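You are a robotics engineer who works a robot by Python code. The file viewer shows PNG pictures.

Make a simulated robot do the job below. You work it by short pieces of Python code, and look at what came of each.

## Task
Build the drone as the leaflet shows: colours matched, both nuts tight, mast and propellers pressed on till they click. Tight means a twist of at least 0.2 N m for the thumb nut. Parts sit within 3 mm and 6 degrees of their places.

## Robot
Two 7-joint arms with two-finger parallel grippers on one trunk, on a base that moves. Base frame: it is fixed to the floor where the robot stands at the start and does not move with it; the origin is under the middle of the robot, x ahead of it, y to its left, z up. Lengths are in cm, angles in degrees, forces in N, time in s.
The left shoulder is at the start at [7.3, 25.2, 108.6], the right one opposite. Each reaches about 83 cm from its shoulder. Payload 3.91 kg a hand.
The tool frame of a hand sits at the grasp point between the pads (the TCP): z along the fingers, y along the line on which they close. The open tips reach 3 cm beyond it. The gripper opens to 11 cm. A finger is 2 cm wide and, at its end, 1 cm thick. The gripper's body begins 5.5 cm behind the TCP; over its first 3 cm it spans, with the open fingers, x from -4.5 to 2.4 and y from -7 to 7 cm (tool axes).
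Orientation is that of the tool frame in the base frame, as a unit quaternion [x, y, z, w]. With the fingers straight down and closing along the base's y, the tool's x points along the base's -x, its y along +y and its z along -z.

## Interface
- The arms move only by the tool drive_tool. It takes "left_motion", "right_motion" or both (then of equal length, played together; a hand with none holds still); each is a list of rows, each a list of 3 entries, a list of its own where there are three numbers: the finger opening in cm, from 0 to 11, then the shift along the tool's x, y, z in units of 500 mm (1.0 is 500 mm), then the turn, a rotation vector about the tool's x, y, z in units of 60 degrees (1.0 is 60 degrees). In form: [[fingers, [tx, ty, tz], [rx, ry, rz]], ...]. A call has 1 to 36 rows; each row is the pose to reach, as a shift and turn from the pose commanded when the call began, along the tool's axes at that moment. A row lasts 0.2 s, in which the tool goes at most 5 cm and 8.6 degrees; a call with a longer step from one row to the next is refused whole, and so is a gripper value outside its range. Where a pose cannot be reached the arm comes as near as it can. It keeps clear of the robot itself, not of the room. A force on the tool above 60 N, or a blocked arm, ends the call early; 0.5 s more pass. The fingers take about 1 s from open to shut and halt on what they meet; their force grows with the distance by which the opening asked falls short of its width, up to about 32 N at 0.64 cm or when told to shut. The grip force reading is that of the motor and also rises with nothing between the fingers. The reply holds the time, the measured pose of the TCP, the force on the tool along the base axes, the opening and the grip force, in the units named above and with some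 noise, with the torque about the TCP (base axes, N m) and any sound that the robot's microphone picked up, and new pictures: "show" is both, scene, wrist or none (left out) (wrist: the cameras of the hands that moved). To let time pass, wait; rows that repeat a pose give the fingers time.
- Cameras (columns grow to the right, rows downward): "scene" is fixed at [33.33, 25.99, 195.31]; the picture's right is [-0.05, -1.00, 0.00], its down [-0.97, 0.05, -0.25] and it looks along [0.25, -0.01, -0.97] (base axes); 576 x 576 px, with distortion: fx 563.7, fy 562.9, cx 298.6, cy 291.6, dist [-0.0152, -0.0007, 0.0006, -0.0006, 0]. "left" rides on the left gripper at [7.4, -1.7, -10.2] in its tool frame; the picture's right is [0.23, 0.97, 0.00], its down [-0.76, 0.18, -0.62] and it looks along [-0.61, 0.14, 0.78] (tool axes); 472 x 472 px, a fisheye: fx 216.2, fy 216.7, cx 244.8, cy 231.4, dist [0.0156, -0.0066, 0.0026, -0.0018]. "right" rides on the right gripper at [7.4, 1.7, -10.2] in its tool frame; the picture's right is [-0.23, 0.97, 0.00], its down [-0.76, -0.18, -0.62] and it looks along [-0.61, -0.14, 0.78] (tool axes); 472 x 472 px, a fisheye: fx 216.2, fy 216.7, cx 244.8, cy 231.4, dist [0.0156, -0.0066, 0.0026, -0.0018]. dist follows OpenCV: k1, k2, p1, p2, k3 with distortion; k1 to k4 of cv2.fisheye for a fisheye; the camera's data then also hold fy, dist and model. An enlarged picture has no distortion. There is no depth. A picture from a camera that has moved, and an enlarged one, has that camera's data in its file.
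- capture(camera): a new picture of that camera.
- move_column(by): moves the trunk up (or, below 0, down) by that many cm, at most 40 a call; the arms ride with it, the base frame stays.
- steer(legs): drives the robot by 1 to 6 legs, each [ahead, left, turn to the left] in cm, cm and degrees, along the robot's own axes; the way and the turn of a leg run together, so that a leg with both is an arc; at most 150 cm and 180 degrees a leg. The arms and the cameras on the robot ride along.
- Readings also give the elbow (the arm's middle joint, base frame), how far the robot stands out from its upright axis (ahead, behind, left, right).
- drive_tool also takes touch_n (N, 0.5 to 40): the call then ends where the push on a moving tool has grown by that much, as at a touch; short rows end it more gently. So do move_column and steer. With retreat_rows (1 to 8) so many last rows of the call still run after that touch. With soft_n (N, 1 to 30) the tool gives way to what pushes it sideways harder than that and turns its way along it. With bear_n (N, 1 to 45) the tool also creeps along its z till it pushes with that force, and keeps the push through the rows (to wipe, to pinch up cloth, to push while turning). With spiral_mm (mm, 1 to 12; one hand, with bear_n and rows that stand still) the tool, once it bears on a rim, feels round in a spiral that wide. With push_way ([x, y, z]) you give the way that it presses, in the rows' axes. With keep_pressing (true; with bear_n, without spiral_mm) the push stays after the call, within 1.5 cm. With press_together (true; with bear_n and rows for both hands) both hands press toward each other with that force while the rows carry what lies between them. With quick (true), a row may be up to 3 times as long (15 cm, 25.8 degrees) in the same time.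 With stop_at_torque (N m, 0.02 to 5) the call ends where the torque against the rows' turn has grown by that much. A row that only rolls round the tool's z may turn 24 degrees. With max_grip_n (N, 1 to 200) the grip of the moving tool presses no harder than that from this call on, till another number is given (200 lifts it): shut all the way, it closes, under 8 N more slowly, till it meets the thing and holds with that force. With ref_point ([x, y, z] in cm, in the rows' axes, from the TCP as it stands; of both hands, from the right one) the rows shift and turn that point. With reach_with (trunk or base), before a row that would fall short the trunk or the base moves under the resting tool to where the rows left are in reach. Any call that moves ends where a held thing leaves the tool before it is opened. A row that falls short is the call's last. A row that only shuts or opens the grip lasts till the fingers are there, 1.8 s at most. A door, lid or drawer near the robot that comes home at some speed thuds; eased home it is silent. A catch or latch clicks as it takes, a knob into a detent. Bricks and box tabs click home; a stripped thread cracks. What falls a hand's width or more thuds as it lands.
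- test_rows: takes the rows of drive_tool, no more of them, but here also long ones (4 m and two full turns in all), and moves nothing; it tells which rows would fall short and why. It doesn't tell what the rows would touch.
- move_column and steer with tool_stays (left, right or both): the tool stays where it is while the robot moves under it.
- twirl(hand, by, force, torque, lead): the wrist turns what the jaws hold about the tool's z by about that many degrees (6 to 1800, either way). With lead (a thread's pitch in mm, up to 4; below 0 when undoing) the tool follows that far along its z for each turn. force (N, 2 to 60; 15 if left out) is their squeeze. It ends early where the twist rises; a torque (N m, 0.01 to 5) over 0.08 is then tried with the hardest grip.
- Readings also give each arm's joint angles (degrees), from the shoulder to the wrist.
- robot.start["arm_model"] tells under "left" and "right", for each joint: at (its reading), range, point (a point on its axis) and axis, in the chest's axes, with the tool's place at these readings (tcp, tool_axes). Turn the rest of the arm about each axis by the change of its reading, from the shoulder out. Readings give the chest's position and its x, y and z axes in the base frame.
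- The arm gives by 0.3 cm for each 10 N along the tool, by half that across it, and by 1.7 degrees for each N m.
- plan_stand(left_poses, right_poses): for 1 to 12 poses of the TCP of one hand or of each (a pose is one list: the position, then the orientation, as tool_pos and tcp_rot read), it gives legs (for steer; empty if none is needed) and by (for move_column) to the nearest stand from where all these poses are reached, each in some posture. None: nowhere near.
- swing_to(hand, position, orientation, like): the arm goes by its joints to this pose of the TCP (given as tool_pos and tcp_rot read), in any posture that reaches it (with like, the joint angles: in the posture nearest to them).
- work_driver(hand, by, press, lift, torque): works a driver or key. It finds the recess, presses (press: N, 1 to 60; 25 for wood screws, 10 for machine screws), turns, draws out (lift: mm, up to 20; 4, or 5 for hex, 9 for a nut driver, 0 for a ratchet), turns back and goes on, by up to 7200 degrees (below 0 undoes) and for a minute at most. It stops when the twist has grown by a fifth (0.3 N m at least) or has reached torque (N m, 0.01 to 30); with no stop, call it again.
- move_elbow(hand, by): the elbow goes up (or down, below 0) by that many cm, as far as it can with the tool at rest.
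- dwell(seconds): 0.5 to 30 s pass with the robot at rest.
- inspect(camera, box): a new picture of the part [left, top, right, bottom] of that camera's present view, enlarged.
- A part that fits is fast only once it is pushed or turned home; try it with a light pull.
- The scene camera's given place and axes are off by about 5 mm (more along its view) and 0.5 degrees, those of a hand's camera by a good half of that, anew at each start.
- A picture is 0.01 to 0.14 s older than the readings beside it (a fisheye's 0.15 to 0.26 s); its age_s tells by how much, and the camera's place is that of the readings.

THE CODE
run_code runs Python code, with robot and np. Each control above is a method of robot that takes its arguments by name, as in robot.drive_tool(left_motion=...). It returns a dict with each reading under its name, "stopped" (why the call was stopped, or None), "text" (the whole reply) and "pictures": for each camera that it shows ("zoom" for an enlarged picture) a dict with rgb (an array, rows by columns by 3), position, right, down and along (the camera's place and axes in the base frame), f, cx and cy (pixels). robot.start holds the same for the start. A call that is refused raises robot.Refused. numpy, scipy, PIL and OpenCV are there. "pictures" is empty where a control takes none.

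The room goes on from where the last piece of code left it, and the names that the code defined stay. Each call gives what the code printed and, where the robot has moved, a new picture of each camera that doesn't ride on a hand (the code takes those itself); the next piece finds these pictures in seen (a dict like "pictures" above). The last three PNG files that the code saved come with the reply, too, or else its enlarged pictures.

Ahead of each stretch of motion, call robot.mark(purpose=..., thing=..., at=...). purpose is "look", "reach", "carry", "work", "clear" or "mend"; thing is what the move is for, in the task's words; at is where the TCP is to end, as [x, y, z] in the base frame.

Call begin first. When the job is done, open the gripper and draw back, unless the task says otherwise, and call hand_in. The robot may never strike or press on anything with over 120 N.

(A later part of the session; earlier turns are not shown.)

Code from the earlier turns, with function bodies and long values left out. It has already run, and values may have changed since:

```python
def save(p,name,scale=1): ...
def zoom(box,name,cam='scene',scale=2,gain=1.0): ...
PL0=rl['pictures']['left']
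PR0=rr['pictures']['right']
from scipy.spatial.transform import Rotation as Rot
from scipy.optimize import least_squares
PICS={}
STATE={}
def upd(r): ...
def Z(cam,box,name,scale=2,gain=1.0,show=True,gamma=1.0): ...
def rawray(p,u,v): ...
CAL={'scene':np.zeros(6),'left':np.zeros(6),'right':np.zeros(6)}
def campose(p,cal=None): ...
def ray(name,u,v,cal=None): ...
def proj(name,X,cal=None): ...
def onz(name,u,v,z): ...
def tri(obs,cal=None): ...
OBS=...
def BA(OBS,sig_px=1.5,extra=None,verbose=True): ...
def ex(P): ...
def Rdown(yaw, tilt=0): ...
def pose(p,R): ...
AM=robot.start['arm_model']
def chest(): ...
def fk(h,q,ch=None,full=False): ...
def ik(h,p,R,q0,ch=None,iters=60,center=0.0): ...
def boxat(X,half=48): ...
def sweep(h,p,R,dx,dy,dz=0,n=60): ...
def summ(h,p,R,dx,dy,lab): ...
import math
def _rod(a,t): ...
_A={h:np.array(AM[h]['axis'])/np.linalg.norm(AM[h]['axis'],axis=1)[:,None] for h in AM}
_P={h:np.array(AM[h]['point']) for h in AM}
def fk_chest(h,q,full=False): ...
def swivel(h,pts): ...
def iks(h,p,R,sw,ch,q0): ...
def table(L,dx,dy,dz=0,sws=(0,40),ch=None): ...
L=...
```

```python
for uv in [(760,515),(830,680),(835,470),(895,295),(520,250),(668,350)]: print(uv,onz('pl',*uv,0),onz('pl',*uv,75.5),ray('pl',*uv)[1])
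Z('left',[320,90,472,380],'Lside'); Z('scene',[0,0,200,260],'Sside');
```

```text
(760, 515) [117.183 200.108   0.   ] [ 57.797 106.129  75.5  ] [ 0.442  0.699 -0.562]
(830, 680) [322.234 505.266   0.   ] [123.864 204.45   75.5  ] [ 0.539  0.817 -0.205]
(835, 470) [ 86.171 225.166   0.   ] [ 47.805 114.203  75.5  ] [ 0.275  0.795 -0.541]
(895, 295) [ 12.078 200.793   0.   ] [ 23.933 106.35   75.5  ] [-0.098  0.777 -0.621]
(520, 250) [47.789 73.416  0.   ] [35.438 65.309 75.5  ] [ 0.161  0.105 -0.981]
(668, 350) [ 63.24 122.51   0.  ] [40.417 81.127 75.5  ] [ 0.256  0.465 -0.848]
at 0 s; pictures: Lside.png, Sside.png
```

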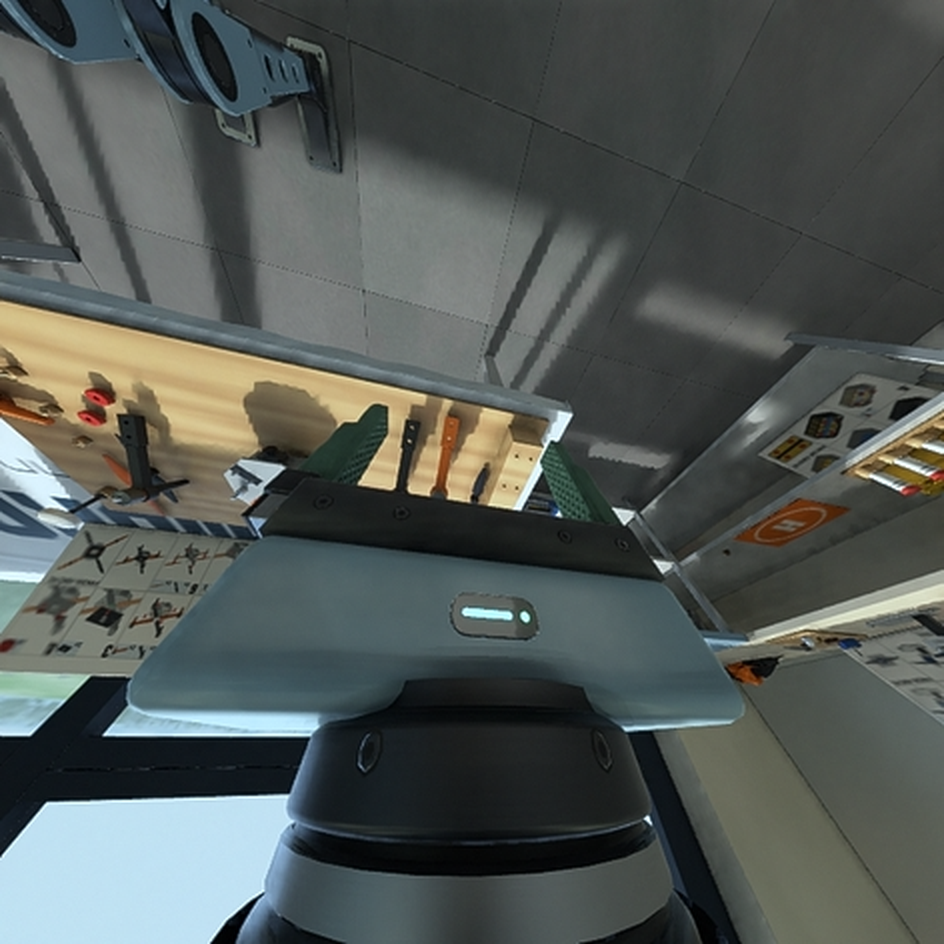

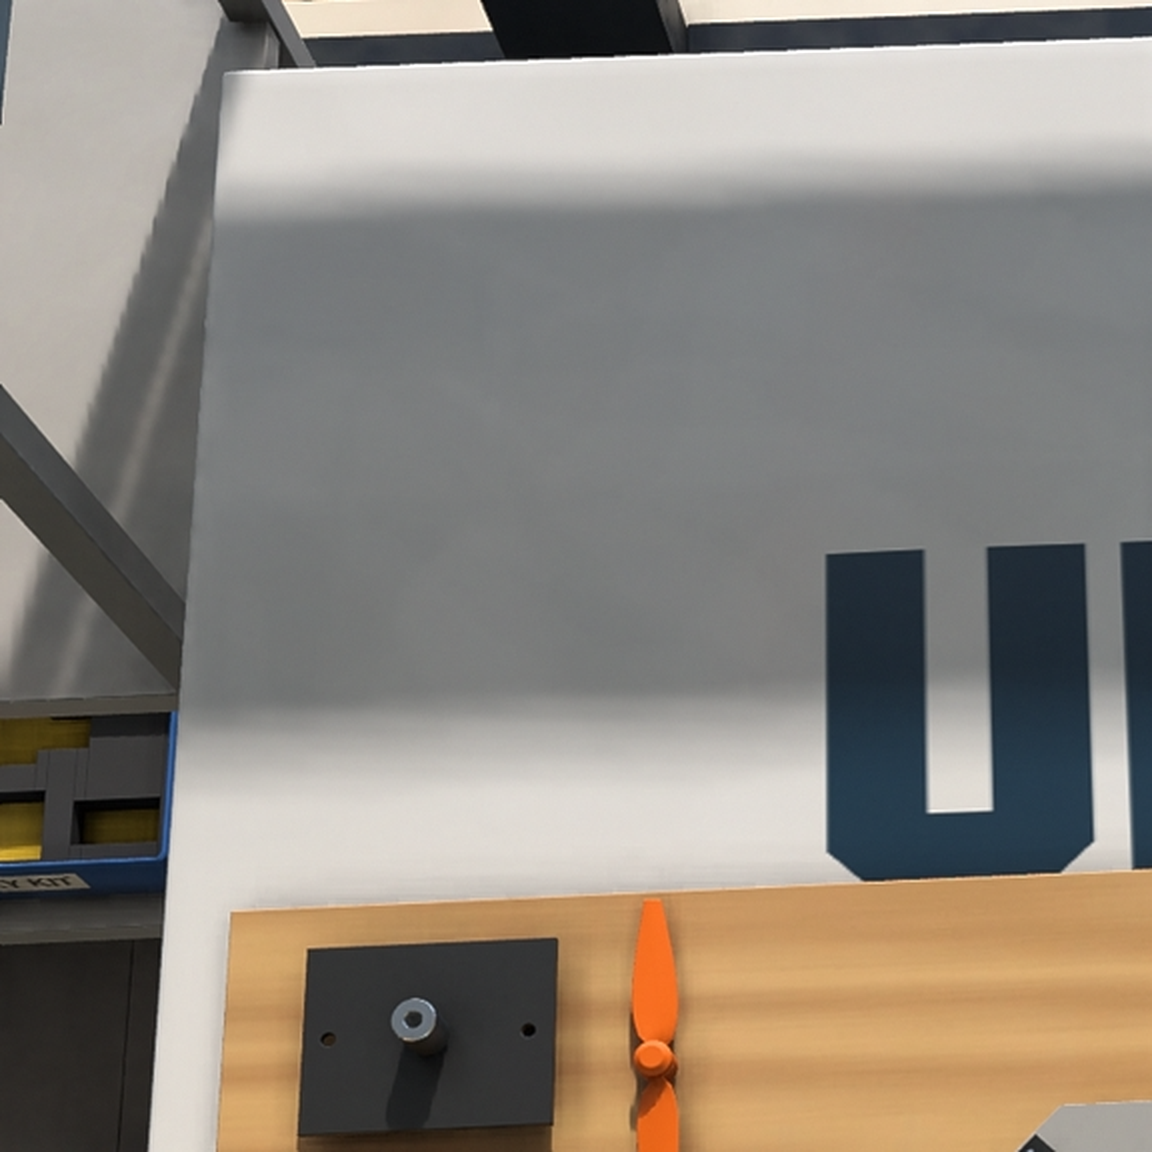

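```python
Z('left',[40,190,120,270],'L0b'); Z('left',[0,165,75,265],'L0c'); Z('right',[430,135,472,245],'R0c');
```

```text
at 0 s; pictures: L0b.png, L0c.png, R0c.png
```

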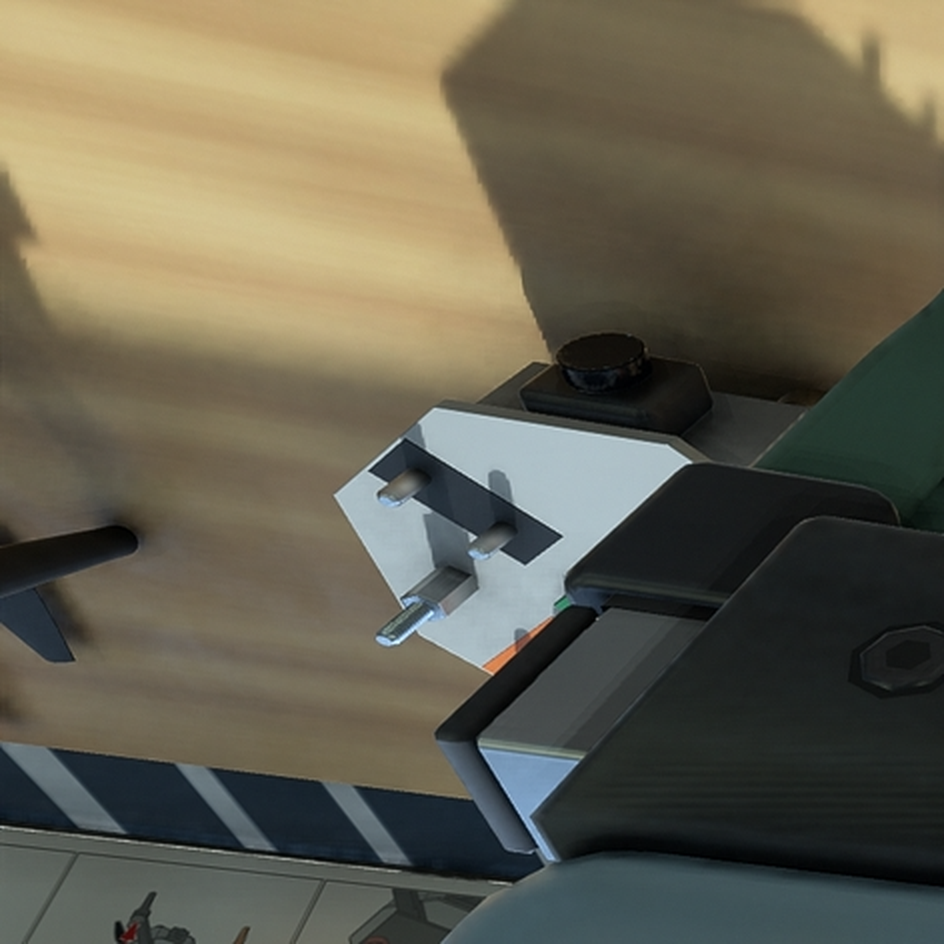

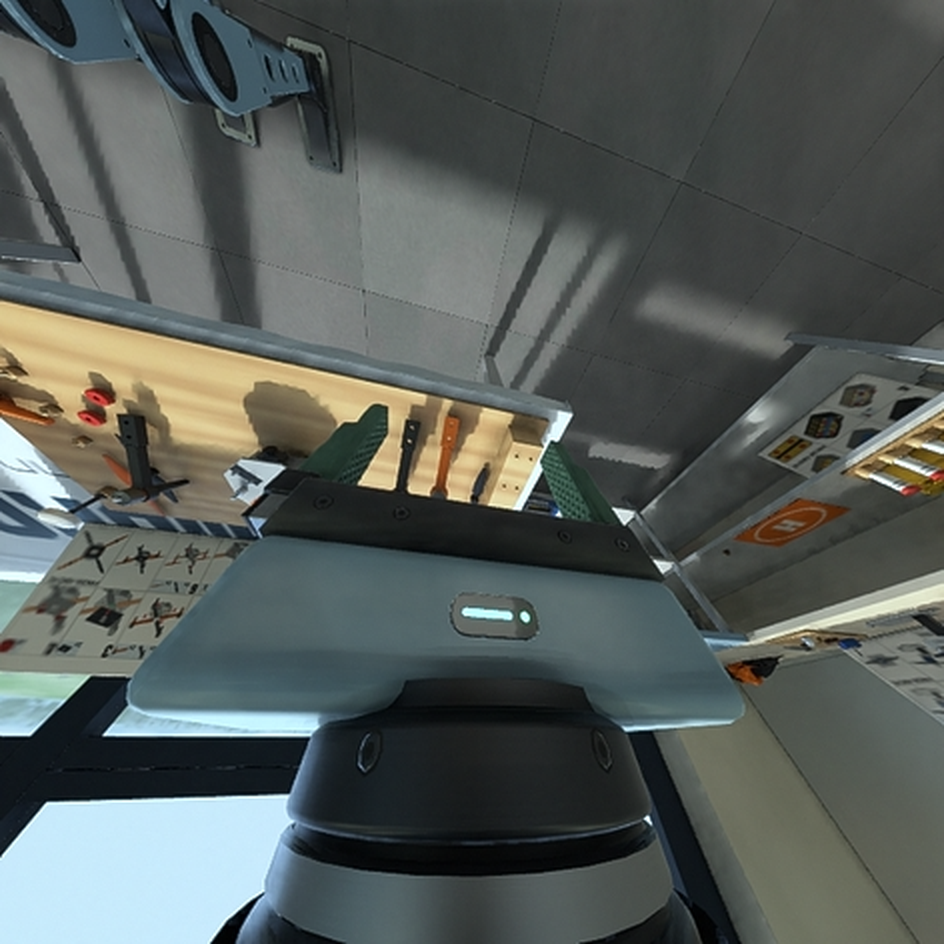

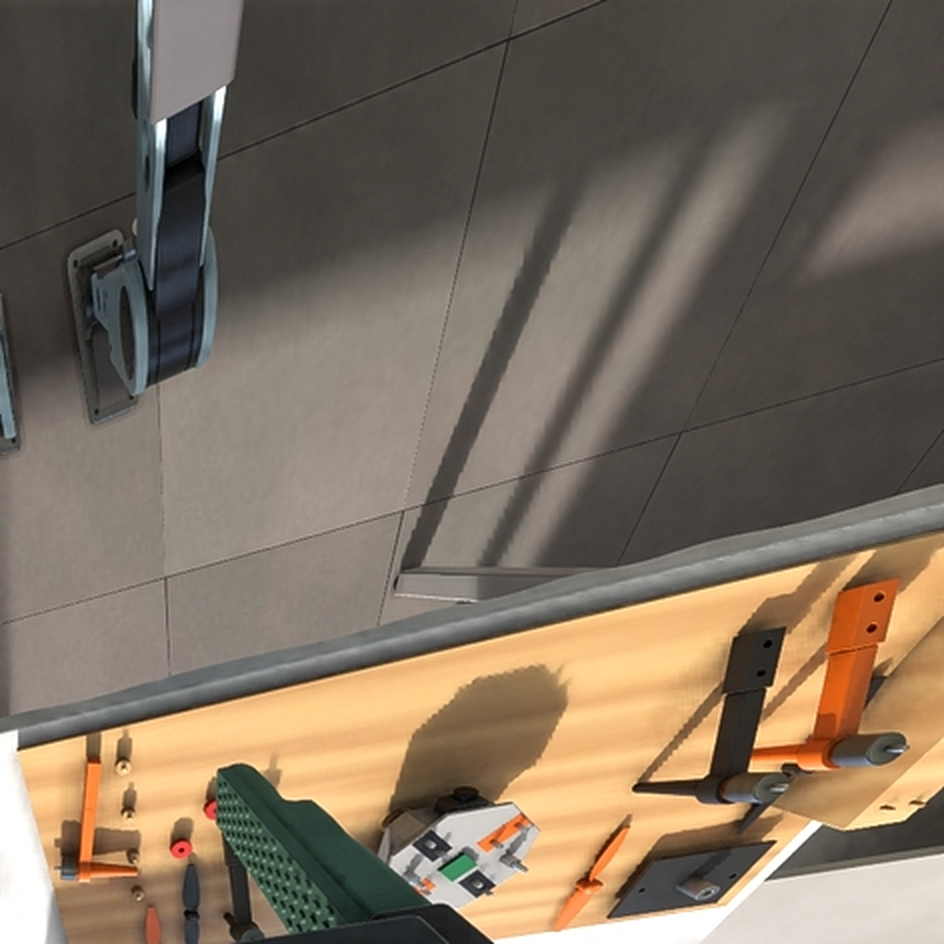

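```python
def brief(r,hands=('left','right')):
    upd(r); print('t',r.get('t'),'stopped:',r.get('stopped'))
    skip=('_tool_pos','_tcp_rot','_ft_','_width','_finger_force','_joint angles','_elbow','trunk travel','robot x','stands out','chest ','t:')
    for l in r['text'].split('\n'):
        if not any(s in l.split(':')[0]+':' for s in skip if s!='t:') and not l.startswith('t:'): print('  >>',l)
    for h in hands:
        if h+'_tool_pos' in r: print(h,r[h+'_tool_pos'],r[h+'_tcp_rot'],'F',r[h+'_ft_force'],'T',r[h+'_ft_torque'],'w',r[h+'_width'],'gf',r[h+'_finger_force'],'q',r[h+'_joint angles'],'el',r[h+'_elbow'])
robot.mark(purpose='reach',thing='black arm',at=[47,96,101])
r=robot.steer(legs=[[10,33,0]]); print(r['text']); upd(r)
for h in('left','right'):
    p=robot.capture(camera=h)['pictures'][h]; PICS[h+'1']=dict(p,cam=h,scale=2); save(p,h+'1.png',2)
    R=Rot.from_quat(STATE[h+'_tcp_rot']).as_matrix(); print(h,p['position'],R.T@(p['position']-STATE[h+'_tool_pos']),R.T@np.stack([p['right'],p['down'],p['along']],1))
```

```text
t: 3.6
left_tool_pos: [46.8, 96.29, 100.98]
left_tcp_rot: [-0.002, 1.0, 0.0, -0.001]
left_ft_force: [-0.4, 0.5, 0.4]
left_ft_torque: [-0.03, 0.01, 0.02]
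left_width: 11.0
left_finger_force: 0.2
left_joint angles: [26.5, 135.4, -31.3, 90.0, -38.3, 64.7, 155.9]
left_elbow: [21.29, 82.85, 130.64]
right_tool_pos: [45.73, 24.55, 111.99]
right_tcp_rot: [-0.003, 1.0, 0.001, 0.001]
right_ft_force: [0.7, 0.5, -0.2]
right_ft_torque: [0.03, 0.01, -0.01]
right_width: 10.98
right_finger_force: 0.0
right_joint angles: [145.4, 27.7, -74.5, 114.6, -58.1, 103.6, -86.1]
right_elbow: [45.08, -5.13, 122.34]
trunk travel left (down, up): [-35.0, 16.4]
robot x, y, heading: [10.03, 32.85, 0.4]
stands out: [43.0, 30.6, 70.1, 44.9]
chest position: [15.66, 33.01, 109.54]
chest axes: [[0.8596, 0.0055, -0.5109], [-0.006, 1.0, 0.0005], [0.5109, 0.0027, 0.8596]]
left [ 39.41  94.46 111.3 ] [  7.418  -1.8   -10.305] [[ 0.229 -0.76  -0.608]
 [ 0.974  0.179  0.142]
 [ 0.001 -0.624  0.781]]
right [ 38.29  26.32 122.21] [  7.409   1.835 -10.231] [[-0.227 -0.762 -0.606]
 [ 0.974 -0.178 -0.142]
 [ 0.    -0.623  0.783]]
at 4 s; pictures: scene, left1.png, right1.png
```

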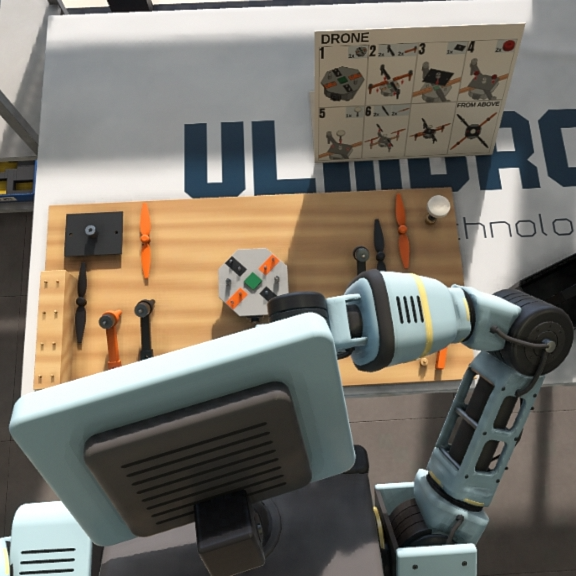

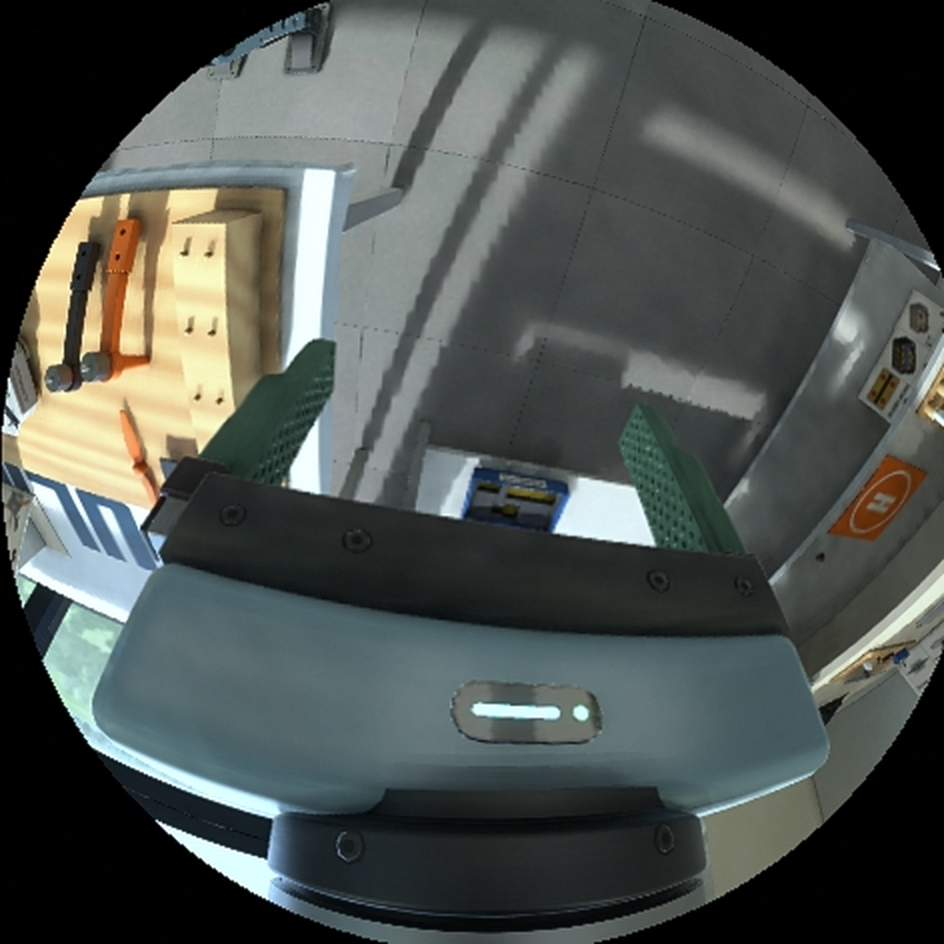

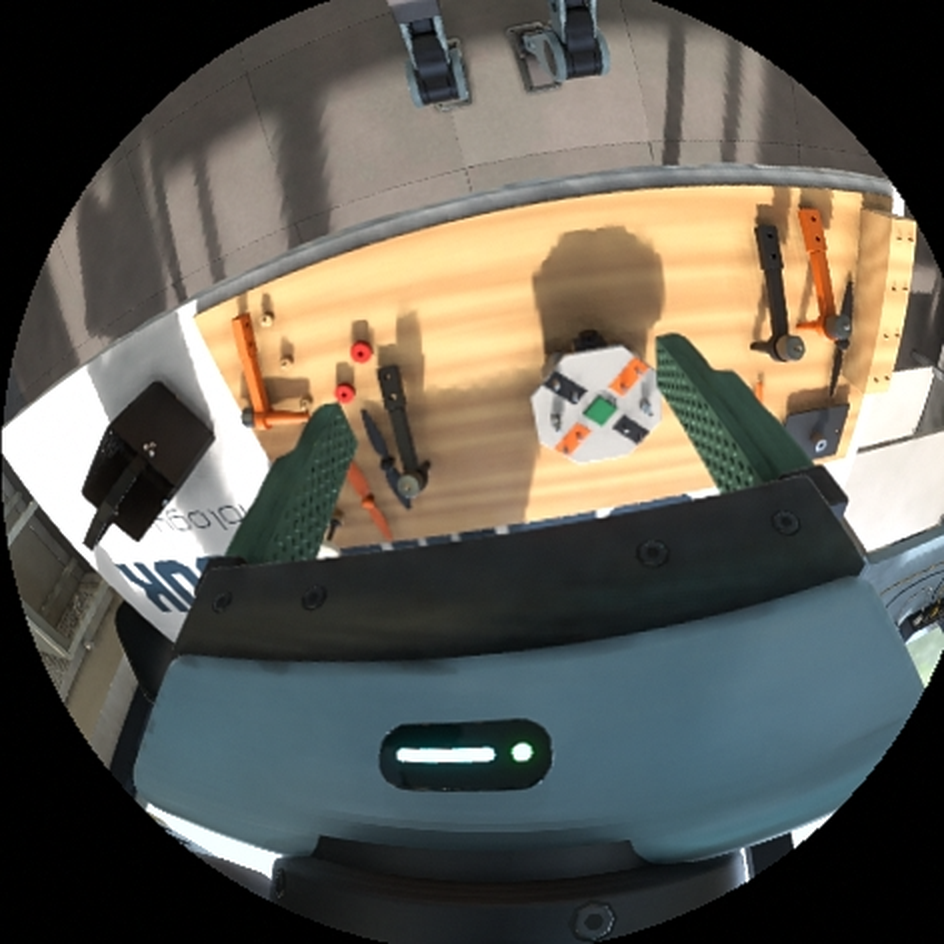

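```python
Z('right',[258,160,338,240],'R1a'); Z('right',[368,95,448,185],'R1b'); Z('right',[110,145,230,265],'R1c');
```

```text
at 4 s; pictures: R1a.png, R1b.png, R1c.png
```

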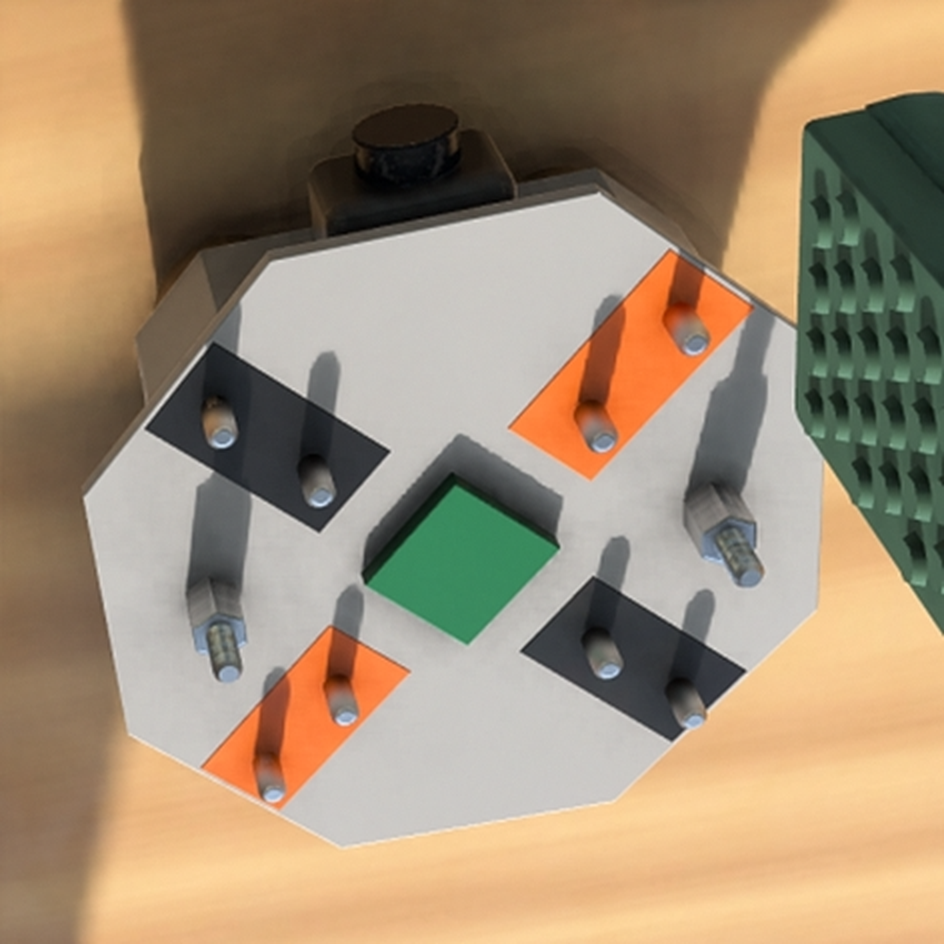

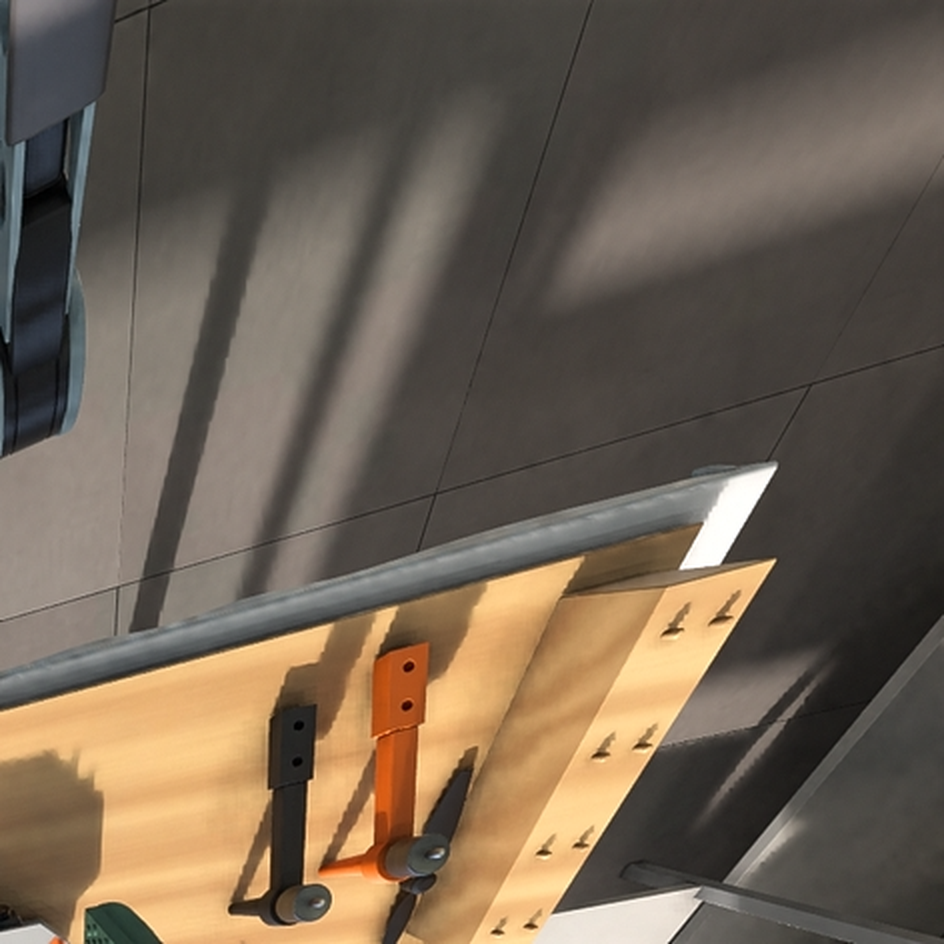

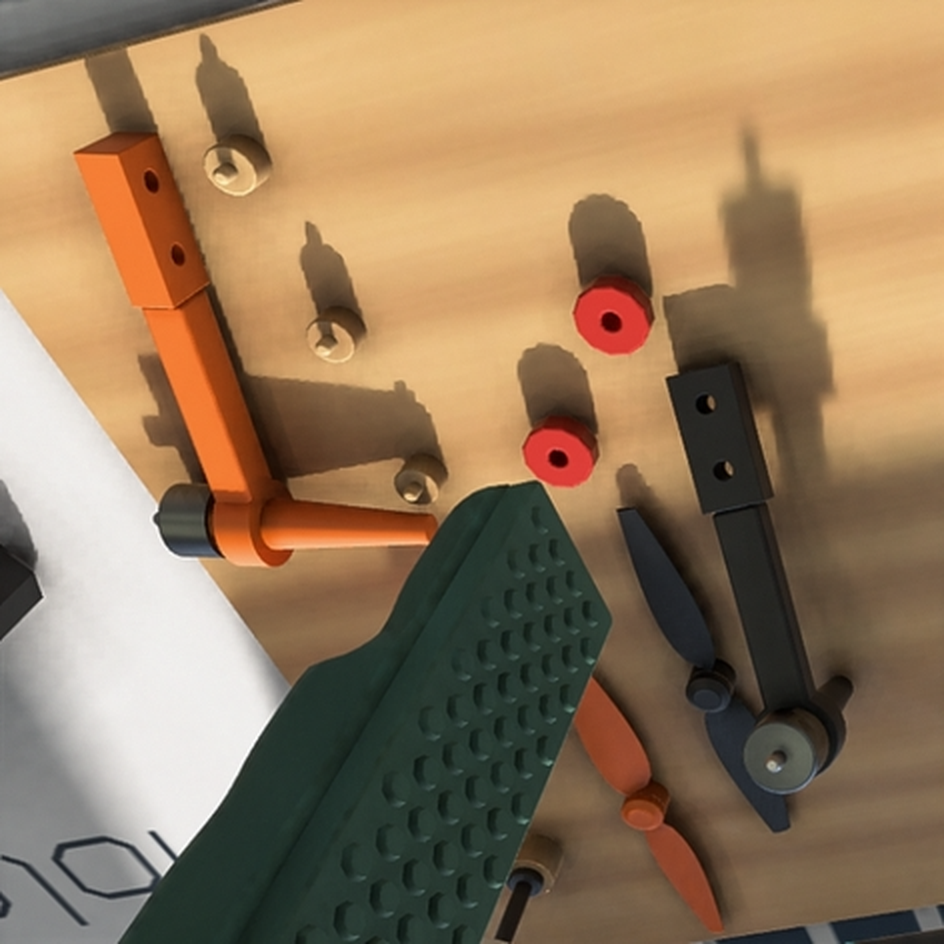

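```python
Z('left',[40,105,120,200],'L1a'); save(PICS['S_or'],'S_or.png',2); save(PICS['S_ol'],'S_ol.png',2)
```

```text
at 4 s; pictures: L1a.png, S_or.png, S_ol.png
```

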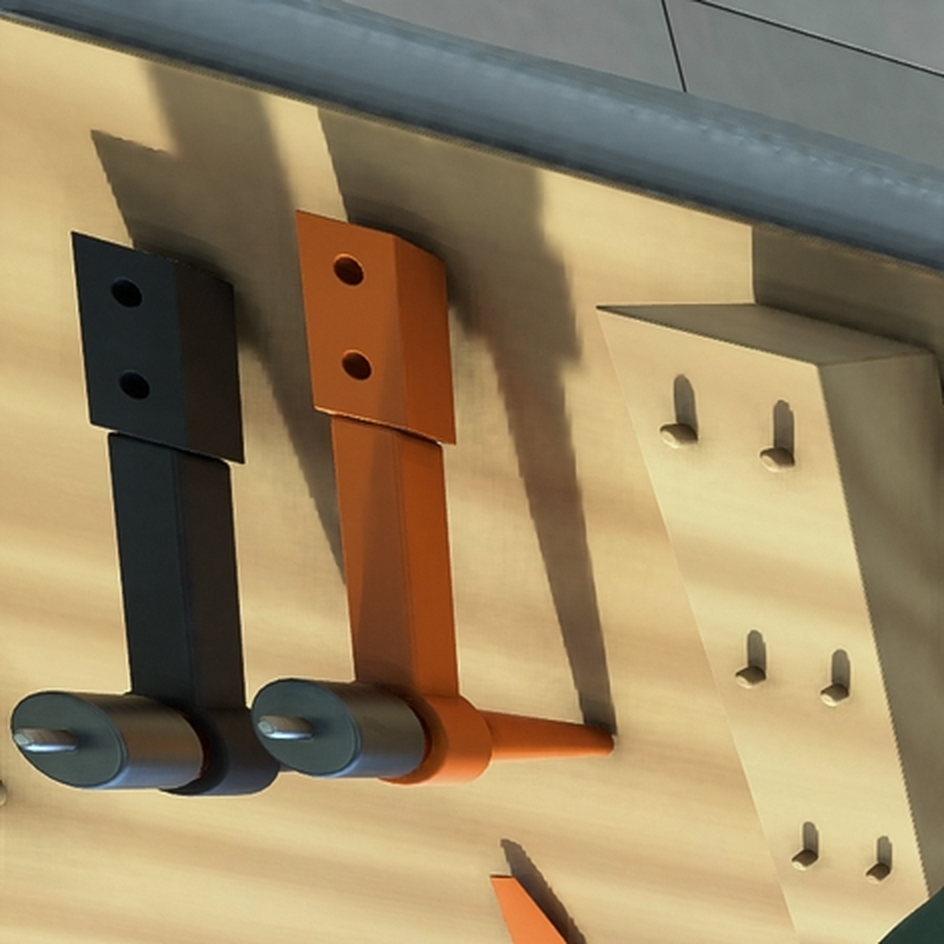

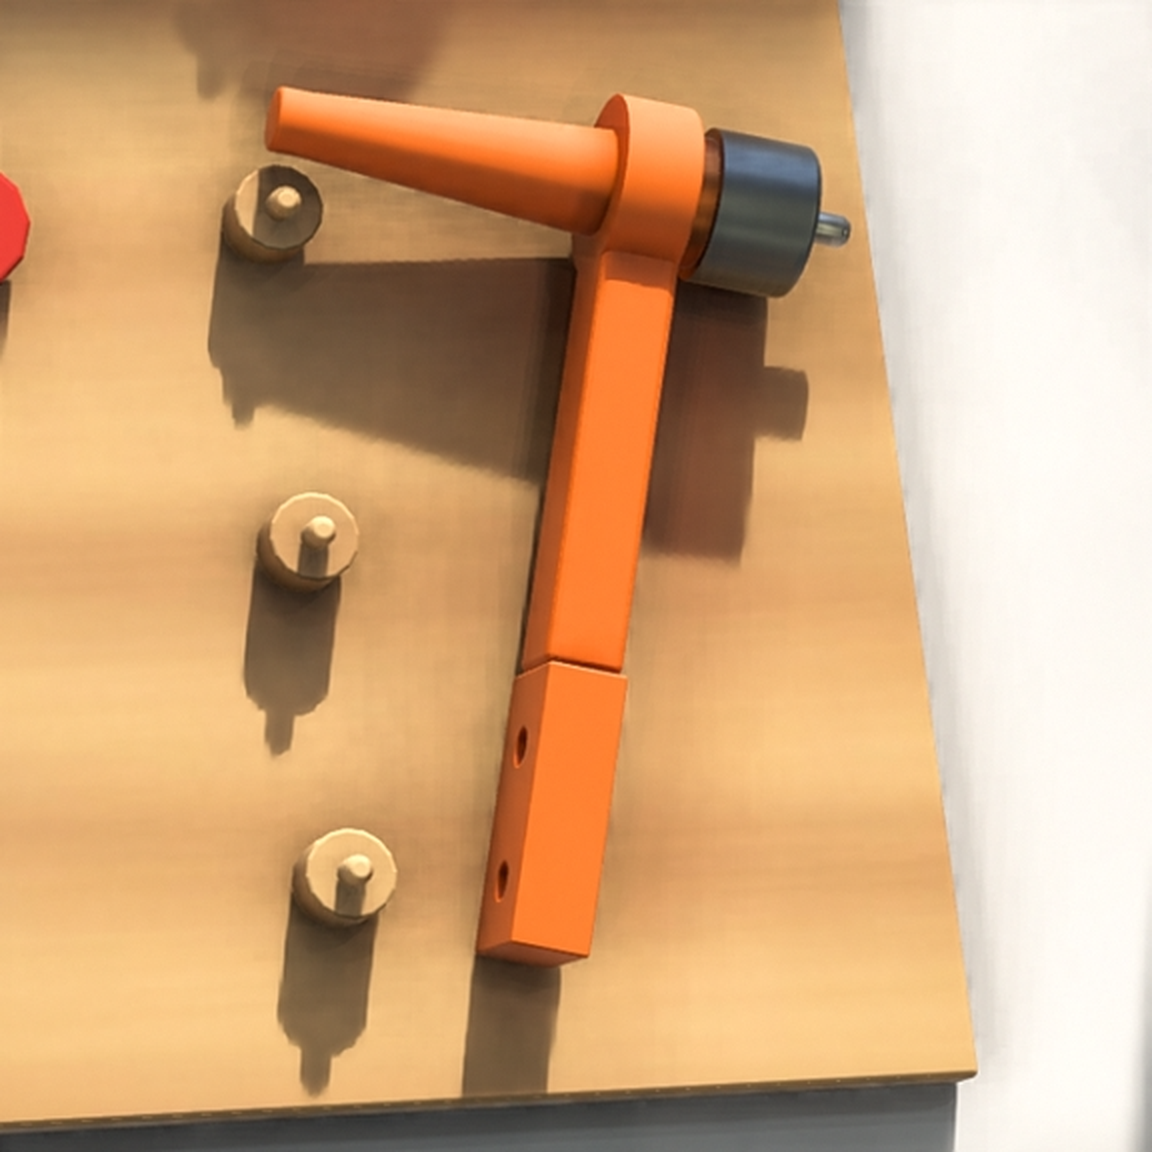

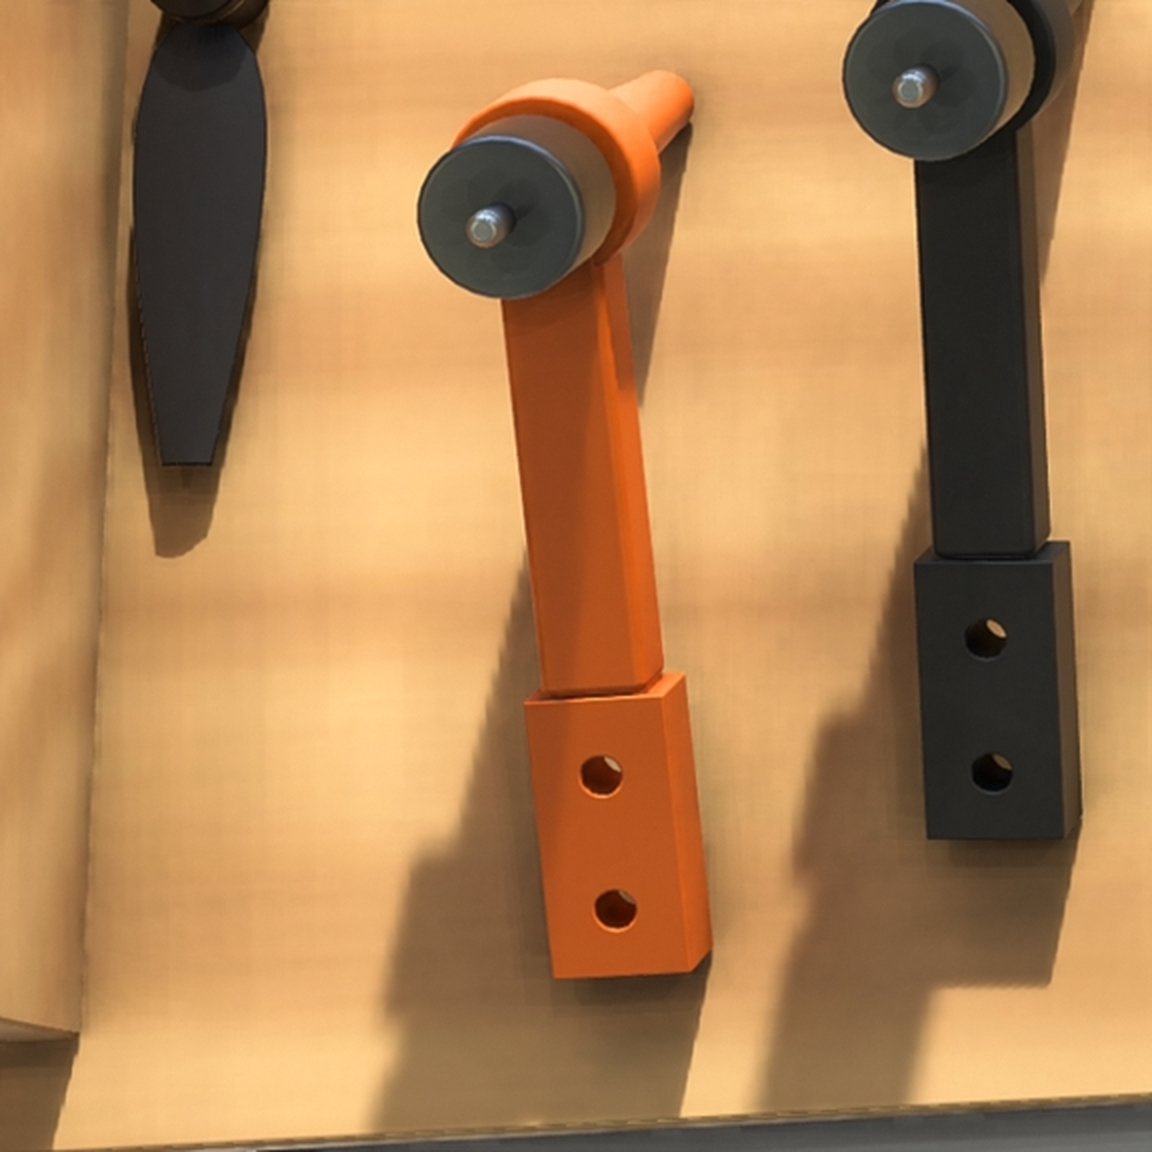

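```python
OBS.update({
'A_blkL_h1':[('S_bl',596,917),('L0a',169,316),('L1a',126,293),('R1b',298,724),('R0c',767,643)],
'A_blkL_h2':[('S_bl',590,783),('L0a',156,385),('L1a',134,385),('R1b',297,762),('R0c',762,673)],
'A_orL_h1':[('S_ol',615,908),('L0a',366,302),('L1a',348,270),('R1b',408,666),('R0c',880,597)],
'A_orL_h2':[('S_ol',601,776),('L0a',354,372),('L1a',356,365),('R1b',406,705),('R0c',872,627)],
'orL_c1':[('S_ol',554,977),('L0a',407,274),('L1a',394,233),('R1b',428,643)],
'orL_c2':[('S_ol',691,971),('L0a',338,261),('L1a',297,210)],
'orL_c3':[('S_ol',525,703),('L0a',383,421),('L1a',407,432),('R1b',424,722)],
'orL_c4':[('S_ol',663,697),('L0a',314,407),('L1a',314,408)],
'orL_b4':[('S_ol',683,674),('R1b',372,735)],
'orL_b3':[('L1a',456,444),('S_ol',545,680)][:1]+[('L0a',383,421)][:0],
'blkL_c1':[('S_bl',531,984),('L0a',209,288),('L1a',175,260)],
'blkL_c2':[('S_bl',668,981),('L0a',139,273),('L1a',72,231)],
'blkL_shaft':[('S_bl',515,231),('L1a',20,738),('R1b',317,902)],
'orL_shaft':[('S_ol',485,228),('L1a',265,725),('R1b',440,853)],
'blkR_h1':[('S_br',590,892),('R1c',706,404)],
'blkR_h2':[('S_br',586,761),('R1c',723,470)],
'blkR_shaft':[('S_br',593,201),('R1c',773,764)],
'nut1':[('r1',139,331),('R0a',597,546),('R1c',557,458),('S_br',930,822)],
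'nut2':[('S_br',725,1083),('R1c',611,322)],
'orR_h1':[('S_or',502,880),('R1c',152,181)],
'orR_h2':[('S_or',521,745),('R1c',178,254)],
'orR_c1':[('S_or',513,940),('R1c',116,153),('R0a',313,242)],
'orR_c2':[('S_or',588,956),('R1c',76,153),('R0a',266,241)],
'orR_c3':[('S_or',551,661),('R1c',171,308),('R0a',296,399)],
'orR_c4':[('S_or',627,676),('R1c',132,306),('R0a',254,397)],
'orR_c5':[('S_or',478,952),('R1c',157,134),('R0a',309,215)],
'pbr_top':[('r2',191,842),('R1c',705,695),('R0a',636,791)],
'por_top':[('r2',455,528),('R1c',640,812)],
'pol_top':[('left',804,252),('R0b',638,601)],
'pin_fl2':[('hub',310,308),('R1a',693,718)],'pin_fl1':[('hub',411,397),('R1a',607,668)],
'pin_fr2':[('hub',816,284),('R1a',273,793)],'pin_fr1':[('hub',721,381),('R1a',345,715)],
'pin_nl1':[('hub',421,697),('R1a',602,439)],'pin_nl2':[('hub',322,799),('R1a',695,342)],
'pin_nr1':[('hub',734,682),('R1a',320,494),('L0b',475,553)],'pin_nr2':[('hub',837,773),('R1a',222,436),('L0b',383,500)],
'studL':[('hub',271,531),('R0b',472,560),('R1a',749,576)],'studR':[('hub',860,503),('R1a',228,674),('L0b',384,639)],
'oct_nl':[('hub',416,969),('R0b',442,404),('R1a',600,192),('L0b',668,444)],'oct_nr':[('hub',766,953),('R0b',290,431),('R1a',271,262),('L0b',436,407)],
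'oct_rn':[('hub',999,703),('R1a',83,497),('L0b',334,495)],'oct_rf':[('hub',982,372),('R1a',129,735)],'oct_fr':[('hub',734,156),('R1a',342,847)],'oct_fl':[('hub',393,173),('R1a',614,801)],'oct_lf':[('hub',159,410),('R1a',817,608)],
'green_n':[('hub',580,657),('R1a',454,485)],'green_l':[('hub',462,556),('R1a',559,547)],'green_f':[('hub',570,442),('R1a',467,644)],'green_r':[('hub',687,546),('R1a',364,582)],
'm_nr_a':[('hub',733,613),('R1a',319,533),('L0b',526,564)],'m_nr_b':[('hub',648,703),('R1a',390,451),('L0b',562,537)],'m_nr_c':[('hub',835,868),('R1a',212,342),('L0b',405,438)],'m_nr_d':[('hub',920,777),('R1a',145,428),('L0b',369,469)],
'm_nl_a':[('hub',423,628),('R1a',591,480)],'m_nl_b':[('hub',515,710),('R1a',508,427)],'m_nl_c':[('hub',339,892),('R1a',670,249)],'m_nl_d':[('hub',247,809),('R1a',753,309)],
'm_fl_a':[('hub',419,499),('R1a',594,576)],'m_fl_b':[('hub',505,411),('R1a',521,650)],'m_fl_c':[('hub',324,251),('R1a',670,741)],'m_fl_d':[('hub',238,340),('R1a',746,671)],
'm_fr_a':[('hub',728,487),('R1a',330,626)],'m_fr_b':[('hub',637,406),('R1a',410,671)],'m_fr_c':[('hub',806,229)],'m_fr_d':[('hub',897,309),('R1a',201,767)],
})
OBS['rack_c']+=[('L1a',597,307),('R1b',666,587)]; OBS['rack_c2']+=[('L1a',818,365),('R1b',775,559)]
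OBS={k:v for k,v in OBS.items() if len(v)>1}
cal,P=BA(OBS,extra=ex)
```

```text
scene [ 0.273 -0.034  0.259] [-0.045  0.463  0.045]
left [ 0.316 -0.085 -0.336] [-0.336 -0.086  0.259]
right [-0.055  0.15   0.358] [ 0.03   0.047 -0.24 ]
A_blkL_h1 [48.477 55.535 78.035] [0.1, 1.4, 1.4, 1.8, 0.7]
A_blkL_h2 [50.658 55.424 79.032] [0.2, 1.7, 0.8, 0.4, 1.5]
A_orL_h1 [46.47  61.953 78.042] [0.4, 0.7, 0.7, 1.2, 1.2]
A_orL_h2 [48.632 61.955 79.021] [0.5, 0.9, 1.3, 1.2, 0.2]
rack_c [44.975 71.666 82.188] [1.8, 1.6, 0.3, 1.0]
rack_c2 [44.981 76.786 82.198] [0.3, 1.0, 0.7, 1.8]
rack_b [44.977 71.669 76.548] [0.9, 0.9]
boardNR [ 43.174 -12.988  76.557] [1.2, 1.0]
nut1 [58.913  3.652 77.898] [0.3, 0.2, 1.5, 0.8]
peg4 [47.024 -2.121 78.332] [1.1, 2.1]
peg3 [52.977 -2.126 78.33 ] [1.0, 1.9]
peg2 [58.984 -2.148 78.33 ] [0.3, 0.6]
orR_shaft [ 57.896 -12.1    78.311] [0.2, 0.5]
green_n [62.98  32.681 82.84 ] [0.2, 0.3]
green_l [64.884 34.656 82.815] [0.3, 0.3]
green_f [66.828 32.731 82.838] [0.4, 0.4]
green_r [64.869 30.778 82.814] [0.1, 0.2]
oct_nl [57.753 35.692 82.317] [1.0, 1.3, 1.7, 0.6]
oct_l [61.928 39.892 82.329] [0.6, 1.6]
oct_nr [57.769 29.713 82.311] [1.6, 1.3, 1.9, 0.4]
plate_h [78.922 62.774 77.795] [0.2, 0.3]
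plate_boss [78.915 67.792 79.945] [0.4, 0.5]
plate_c [83.725 61.437 77.842] [0.6, 1.2]
plate_c2 [73.839 61.401 77.845] [0.2, 0.4]
blkL_foot [63.221 54.691 76.374] [0.9, 1.0]
studL [64.877 37.702 84.972] [0.3, 0.4, 0.5]
orL_c1 [45.396 63.124 77.526] [0.4, 0.4, 0.7, 0.7]
orL_c2 [45.41  60.792 77.52 ] [1.5, 1.4, 1.0]
orL_c3 [49.9   63.133 79.605] [2.3, 2.9, 3.6, 1.4]
orL_c4 [49.883 60.788 79.588] [2.0, 1.8, 2.3]
orL_b4 [50.4   60.814 78.348] [0.6, 2.8]
blkL_c1 [47.443 56.765 77.494] [0.7, 2.0, 1.1]
blkL_c2 [47.372 54.406 77.518] [0.0, 0.6, 0.4]
blkL_shaft [58.79  54.968 86.112] [2.1, 2.6, 4.6]
orL_shaft [56.778 61.916 86.083] [1.4, 2.2, 0.9]
blkR_h1 [57.896  9.846 78.164] [0.1, 0.1]
blkR_h2 [60.048  9.863 79.155] [0.2, 0.4]
blkR_shaft [68.208  9.916 86.006] [0.3, 0.7]
nut2 [54.404  7.7   77.883] [0.1, 0.3]
orR_h1 [46.75  -4.761 77.798] [0.1, 0.1]
orR_h2 [49.072 -5.342 77.866] [0.4, 0.7]
orR_c1 [45.573 -4.517 79.006] [0.3, 1.7, 1.5]
orR_c2 [45.28  -5.836 78.824] [1.6, 0.9, 2.4]
orR_c3 [50.337 -5.694 79.215] [1.4, 1.2, 2.5]
orR_c4 [50.022 -6.997 79.126] [0.6, 1.2, 1.8]
orR_c5 [45.635 -4.441 76.774] [1.4, 1.3, 1.3]
pbr_top [70.738  4.882 77.884] [1.2, 3.6, 0.8]
por_top [76.709 -0.61  77.558] [1.1, 3.2]
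pol_top [77.044 56.513 77.948] [0.7, 0.9]
pin_fl2 [69.287 37.116 83.436] [0.1, 0.1]
pin_fl1 [67.591 35.399 83.459] [0.7, 0.8]
pin_fr2 [69.266 28.355 83.538] [0.1, 0.2]
pin_fr1 [67.622 30.055 83.444] [0.4, 0.5]
pin_nl1 [62.25  35.388 83.401] [0.7, 0.8]
pin_nl2 [60.531 37.097 83.466] [0.3, 0.3]
pin_nr1 [62.198 30.024 83.564] [1.1, 1.1, 0.6]
pin_nr2 [60.497 28.327 83.615] [1.6, 0.8, 1.4]
studR [64.855 27.725 85.097] [0.6, 1.3, 1.0]
oct_rn [61.926 25.531 82.395] [0.1, 0.1, 0.1]
oct_rf [67.857 25.56  82.491] [0.4, 0.5]
oct_fr [72.073 29.744 82.351] [0.9, 1.2]
oct_fl [72.031 35.719 82.4  ] [0.1, 0.1]
oct_lf [67.917 39.916 82.274] [1.0, 1.1]
m_nr_a [63.755 30.041 82.404] [0.6, 1.0, 0.6]
m_nr_b [62.209 31.567 82.426] [0.2, 0.3, 0.3]
m_nr_c [59.151 28.46  82.363] [0.7, 0.3, 0.8]
m_nr_d [60.677 26.945 82.37 ] [0.5, 0.6, 1.6]
m_nl_a [63.737 35.402 82.406] [0.3, 0.3]
m_nl_b [62.211 33.86  82.366] [0.2, 0.2]
m_nl_c [59.161 36.96  82.314] [0.3, 0.3]
m_nl_d [60.693 38.484 82.363] [0.6, 0.6]
m_fl_a [66.076 35.424 82.328] [0.5, 0.6]
m_fl_b [67.599 33.892 82.321] [0.6, 0.7]
m_fl_c [70.678 36.956 82.331] [0.5, 0.6]
m_fl_d [69.087 38.485 82.427] [0.1, 0.1]
m_fr_a [65.98  30.041 82.524] [0.3, 0.3]
m_fr_b [67.55  31.58  82.422] [0.1, 0.1]
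m_fr_d [69.097 26.979 82.427] [0.3, 0.4]
at 4 s; pictures: none, as the robot has not moved
```

```python
CAL.update(cal); ZB=76.35; ZH=82.37; HC=np.array([64.89,32.72,ZH])
def unit(v): v=np.array(v,float); return v/np.linalg.norm(v)
def armpose(h1,shaft,tilt=24.5):
    d=shaft-h1; yaw=np.degrees(np.arctan2(d[1],d[0]))
    return h1,yaw,tilt
def graspof(h1,yaw,tilt,u=2.2,w=1.8):
    Ra=Rot.from_euler('z',yaw,degrees=True)*Rot.from_euler('y',-tilt,degrees=True)
    return h1+Ra.apply([u,0,w]),Rdown(yaw,tilt)
G={}
for k in('blkL','orL','blkR'):
    h1=P.get('A_'+k+'_h1',P.get(k+'_h1')); a=armpose(h1,P[k+'_shaft']); G[k]=graspof(*a); print(k,a,G[k][0])
table([('BL','left',*G['blkL']),('OL','left',*G['orL']),('BR','right',*G['blkR'])],0,0,sws=(0,20))
for k,h in(('blkL','left'),('orL','left'),('blkR','right')):
    print(k,robot.plan_stand(**{h+'_poses':[pose(*G[k])]})['text'])
for q4 in(130,140,144,2,20):
    q=np.array(STATE['left_joint angles']); q[3]=q4; pts=fk('left',q,full=True)[2]; print(q4,np.linalg.norm(pts[5]-pts[1]))
```

```text
blkL (array([48.477, 55.535, 78.035]), np.float64(-3.148036864236355), 24.5) [49.731 55.466 80.586]
orL (array([46.47 , 61.953, 78.042]), np.float64(-0.2048144358593382), 24.5) [47.726 61.949 80.593]
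blkR (array([57.896,  9.846, 78.164]), np.float64(0.3911536632774065), 24.5) [59.152  9.855 80.714]
BL      left   | e0.0 sw-0 [ 101   60  -94  141 -137   80  -98] | e0.0 sw20 [ 132   53 -129  141 -136   67  -83]
OL      left   | e0.3 sw-1 [  81   74  -74  144 -137   77 -108] | e0.3 sw15 [ 129   72 -126  144 -137   67  -96]
BR      right  | e0.0 sw-0 [ 105   55  -92  124 -130   75 -106] | e0.0 sw17 [ 129   51 -120  124 -126   63  -96]
blkL legs: []
by: 0.0
orL legs: []
by: 10.0
blkR legs: []
by: 0.0
130 32.56543152164834
140 27.628999139599212
144 25.595869071928927
2 64.09611908265137
20 64.07231435089207
at 4 s; pictures: scene
```

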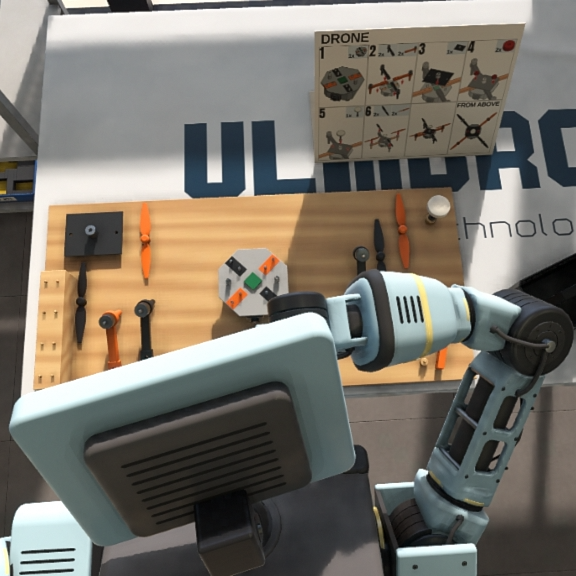

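```python
robot.mark(purpose='reach',thing='black arm',at=[46.8,96.3,106])
r=robot.move_column(by=5); brief(r); print(STATE['chest position'],STATE['chest axes'],STATE['trunk travel left (down, up)'])
print(fk('left',STATE['left_joint angles'],full=True)[2][1])
def slot(yaw,u=2.2,w=1.8,dz=0):
    d=np.array([np.cos(np.radians(yaw)),np.sin(np.radians(yaw)),0])
    return HC+d*(3.8+u)+[0,0,1.4+w+dz],Rdown(yaw)
table([('BL','left',*G['blkL']),('OL','left',*G['orL']),('FL','left',*slot(45)),('FR','left',*slot(-45)),('NL','left',*slot(135)),('BR','right',*G['blkR']),('NR','right',*slot(-135))],0,0,sws=(0,20))
```

```text
t 4.8 stopped: None
left [46.78, 96.41, 105.91] [-0.003, 1.0, -0.002, 0.0] F [0.6, 0.2, 0.2] T [0.02, -0.02, 0.04] w 11.0 gf 0.0 q [12.6, 144.4, -36.7, 88.4, -20.6, 59.2, 144.2] el [24.76, 78.93, 138.08]
right [45.74, 24.78, 116.76] [-0.003, 1.0, 0.002, 0.001] F [0.7, 1.1, 0.3] T [-0.02, 0.01, -0.02] w 10.98 gf 0.0 q [128.9, 23.2, -61.0, 113.2, -64.6, 115.0, -81.3] el [47.21, -2.66, 121.65]
[14.64, 33.12, 114.52] [[0.8923, 0.0054, -0.4515], [-0.0061, 1.0, -0.0001], [0.4515, 0.0029, 0.8923]] [-40.0, 11.4]
[ 16.271  58.331 113.614]
BL      left   | e0.0 sw-0 [  90   58  -96  135 -145   76  -98] | e0.0 sw20 [ 119   51 -128  135 -144   65  -82]
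OL      left   | e0.0 sw-0 [  70   71  -76  138 -146   73 -107] | e0.0 sw19 [ 119   67 -130  138 -147   62  -90]
FL      left   | e0.0 sw-0 [109   8 -93  63 -95  82 -80] | e0.0 sw20 [ 119    6 -112   63  -78   72  -81]
FR      left   | e0.0 sw-0 [ 109   -8  -94   45  -93   82 -172] | e0.0 sw20 [ 116   -9 -112   45  -75   74 -173]
NL      left   | e0.0 sw-0 [109  16 -95  88 -98  83  27] | e0.0 sw20 [ 122   13 -113   88  -84   68   28]
BR      right  | e0.0 sw-0 [  94   53  -92  118 -136   71 -106] | e0.0 sw20 [ 119   48 -123  118 -132   58  -93]
NR      right  | e0.0 sw-0 [109  19 -95  90 -98  83  28] | e0.0 sw20 [ 123   15 -113   90  -84   68   28]
at 5 s; pictures: scene
```

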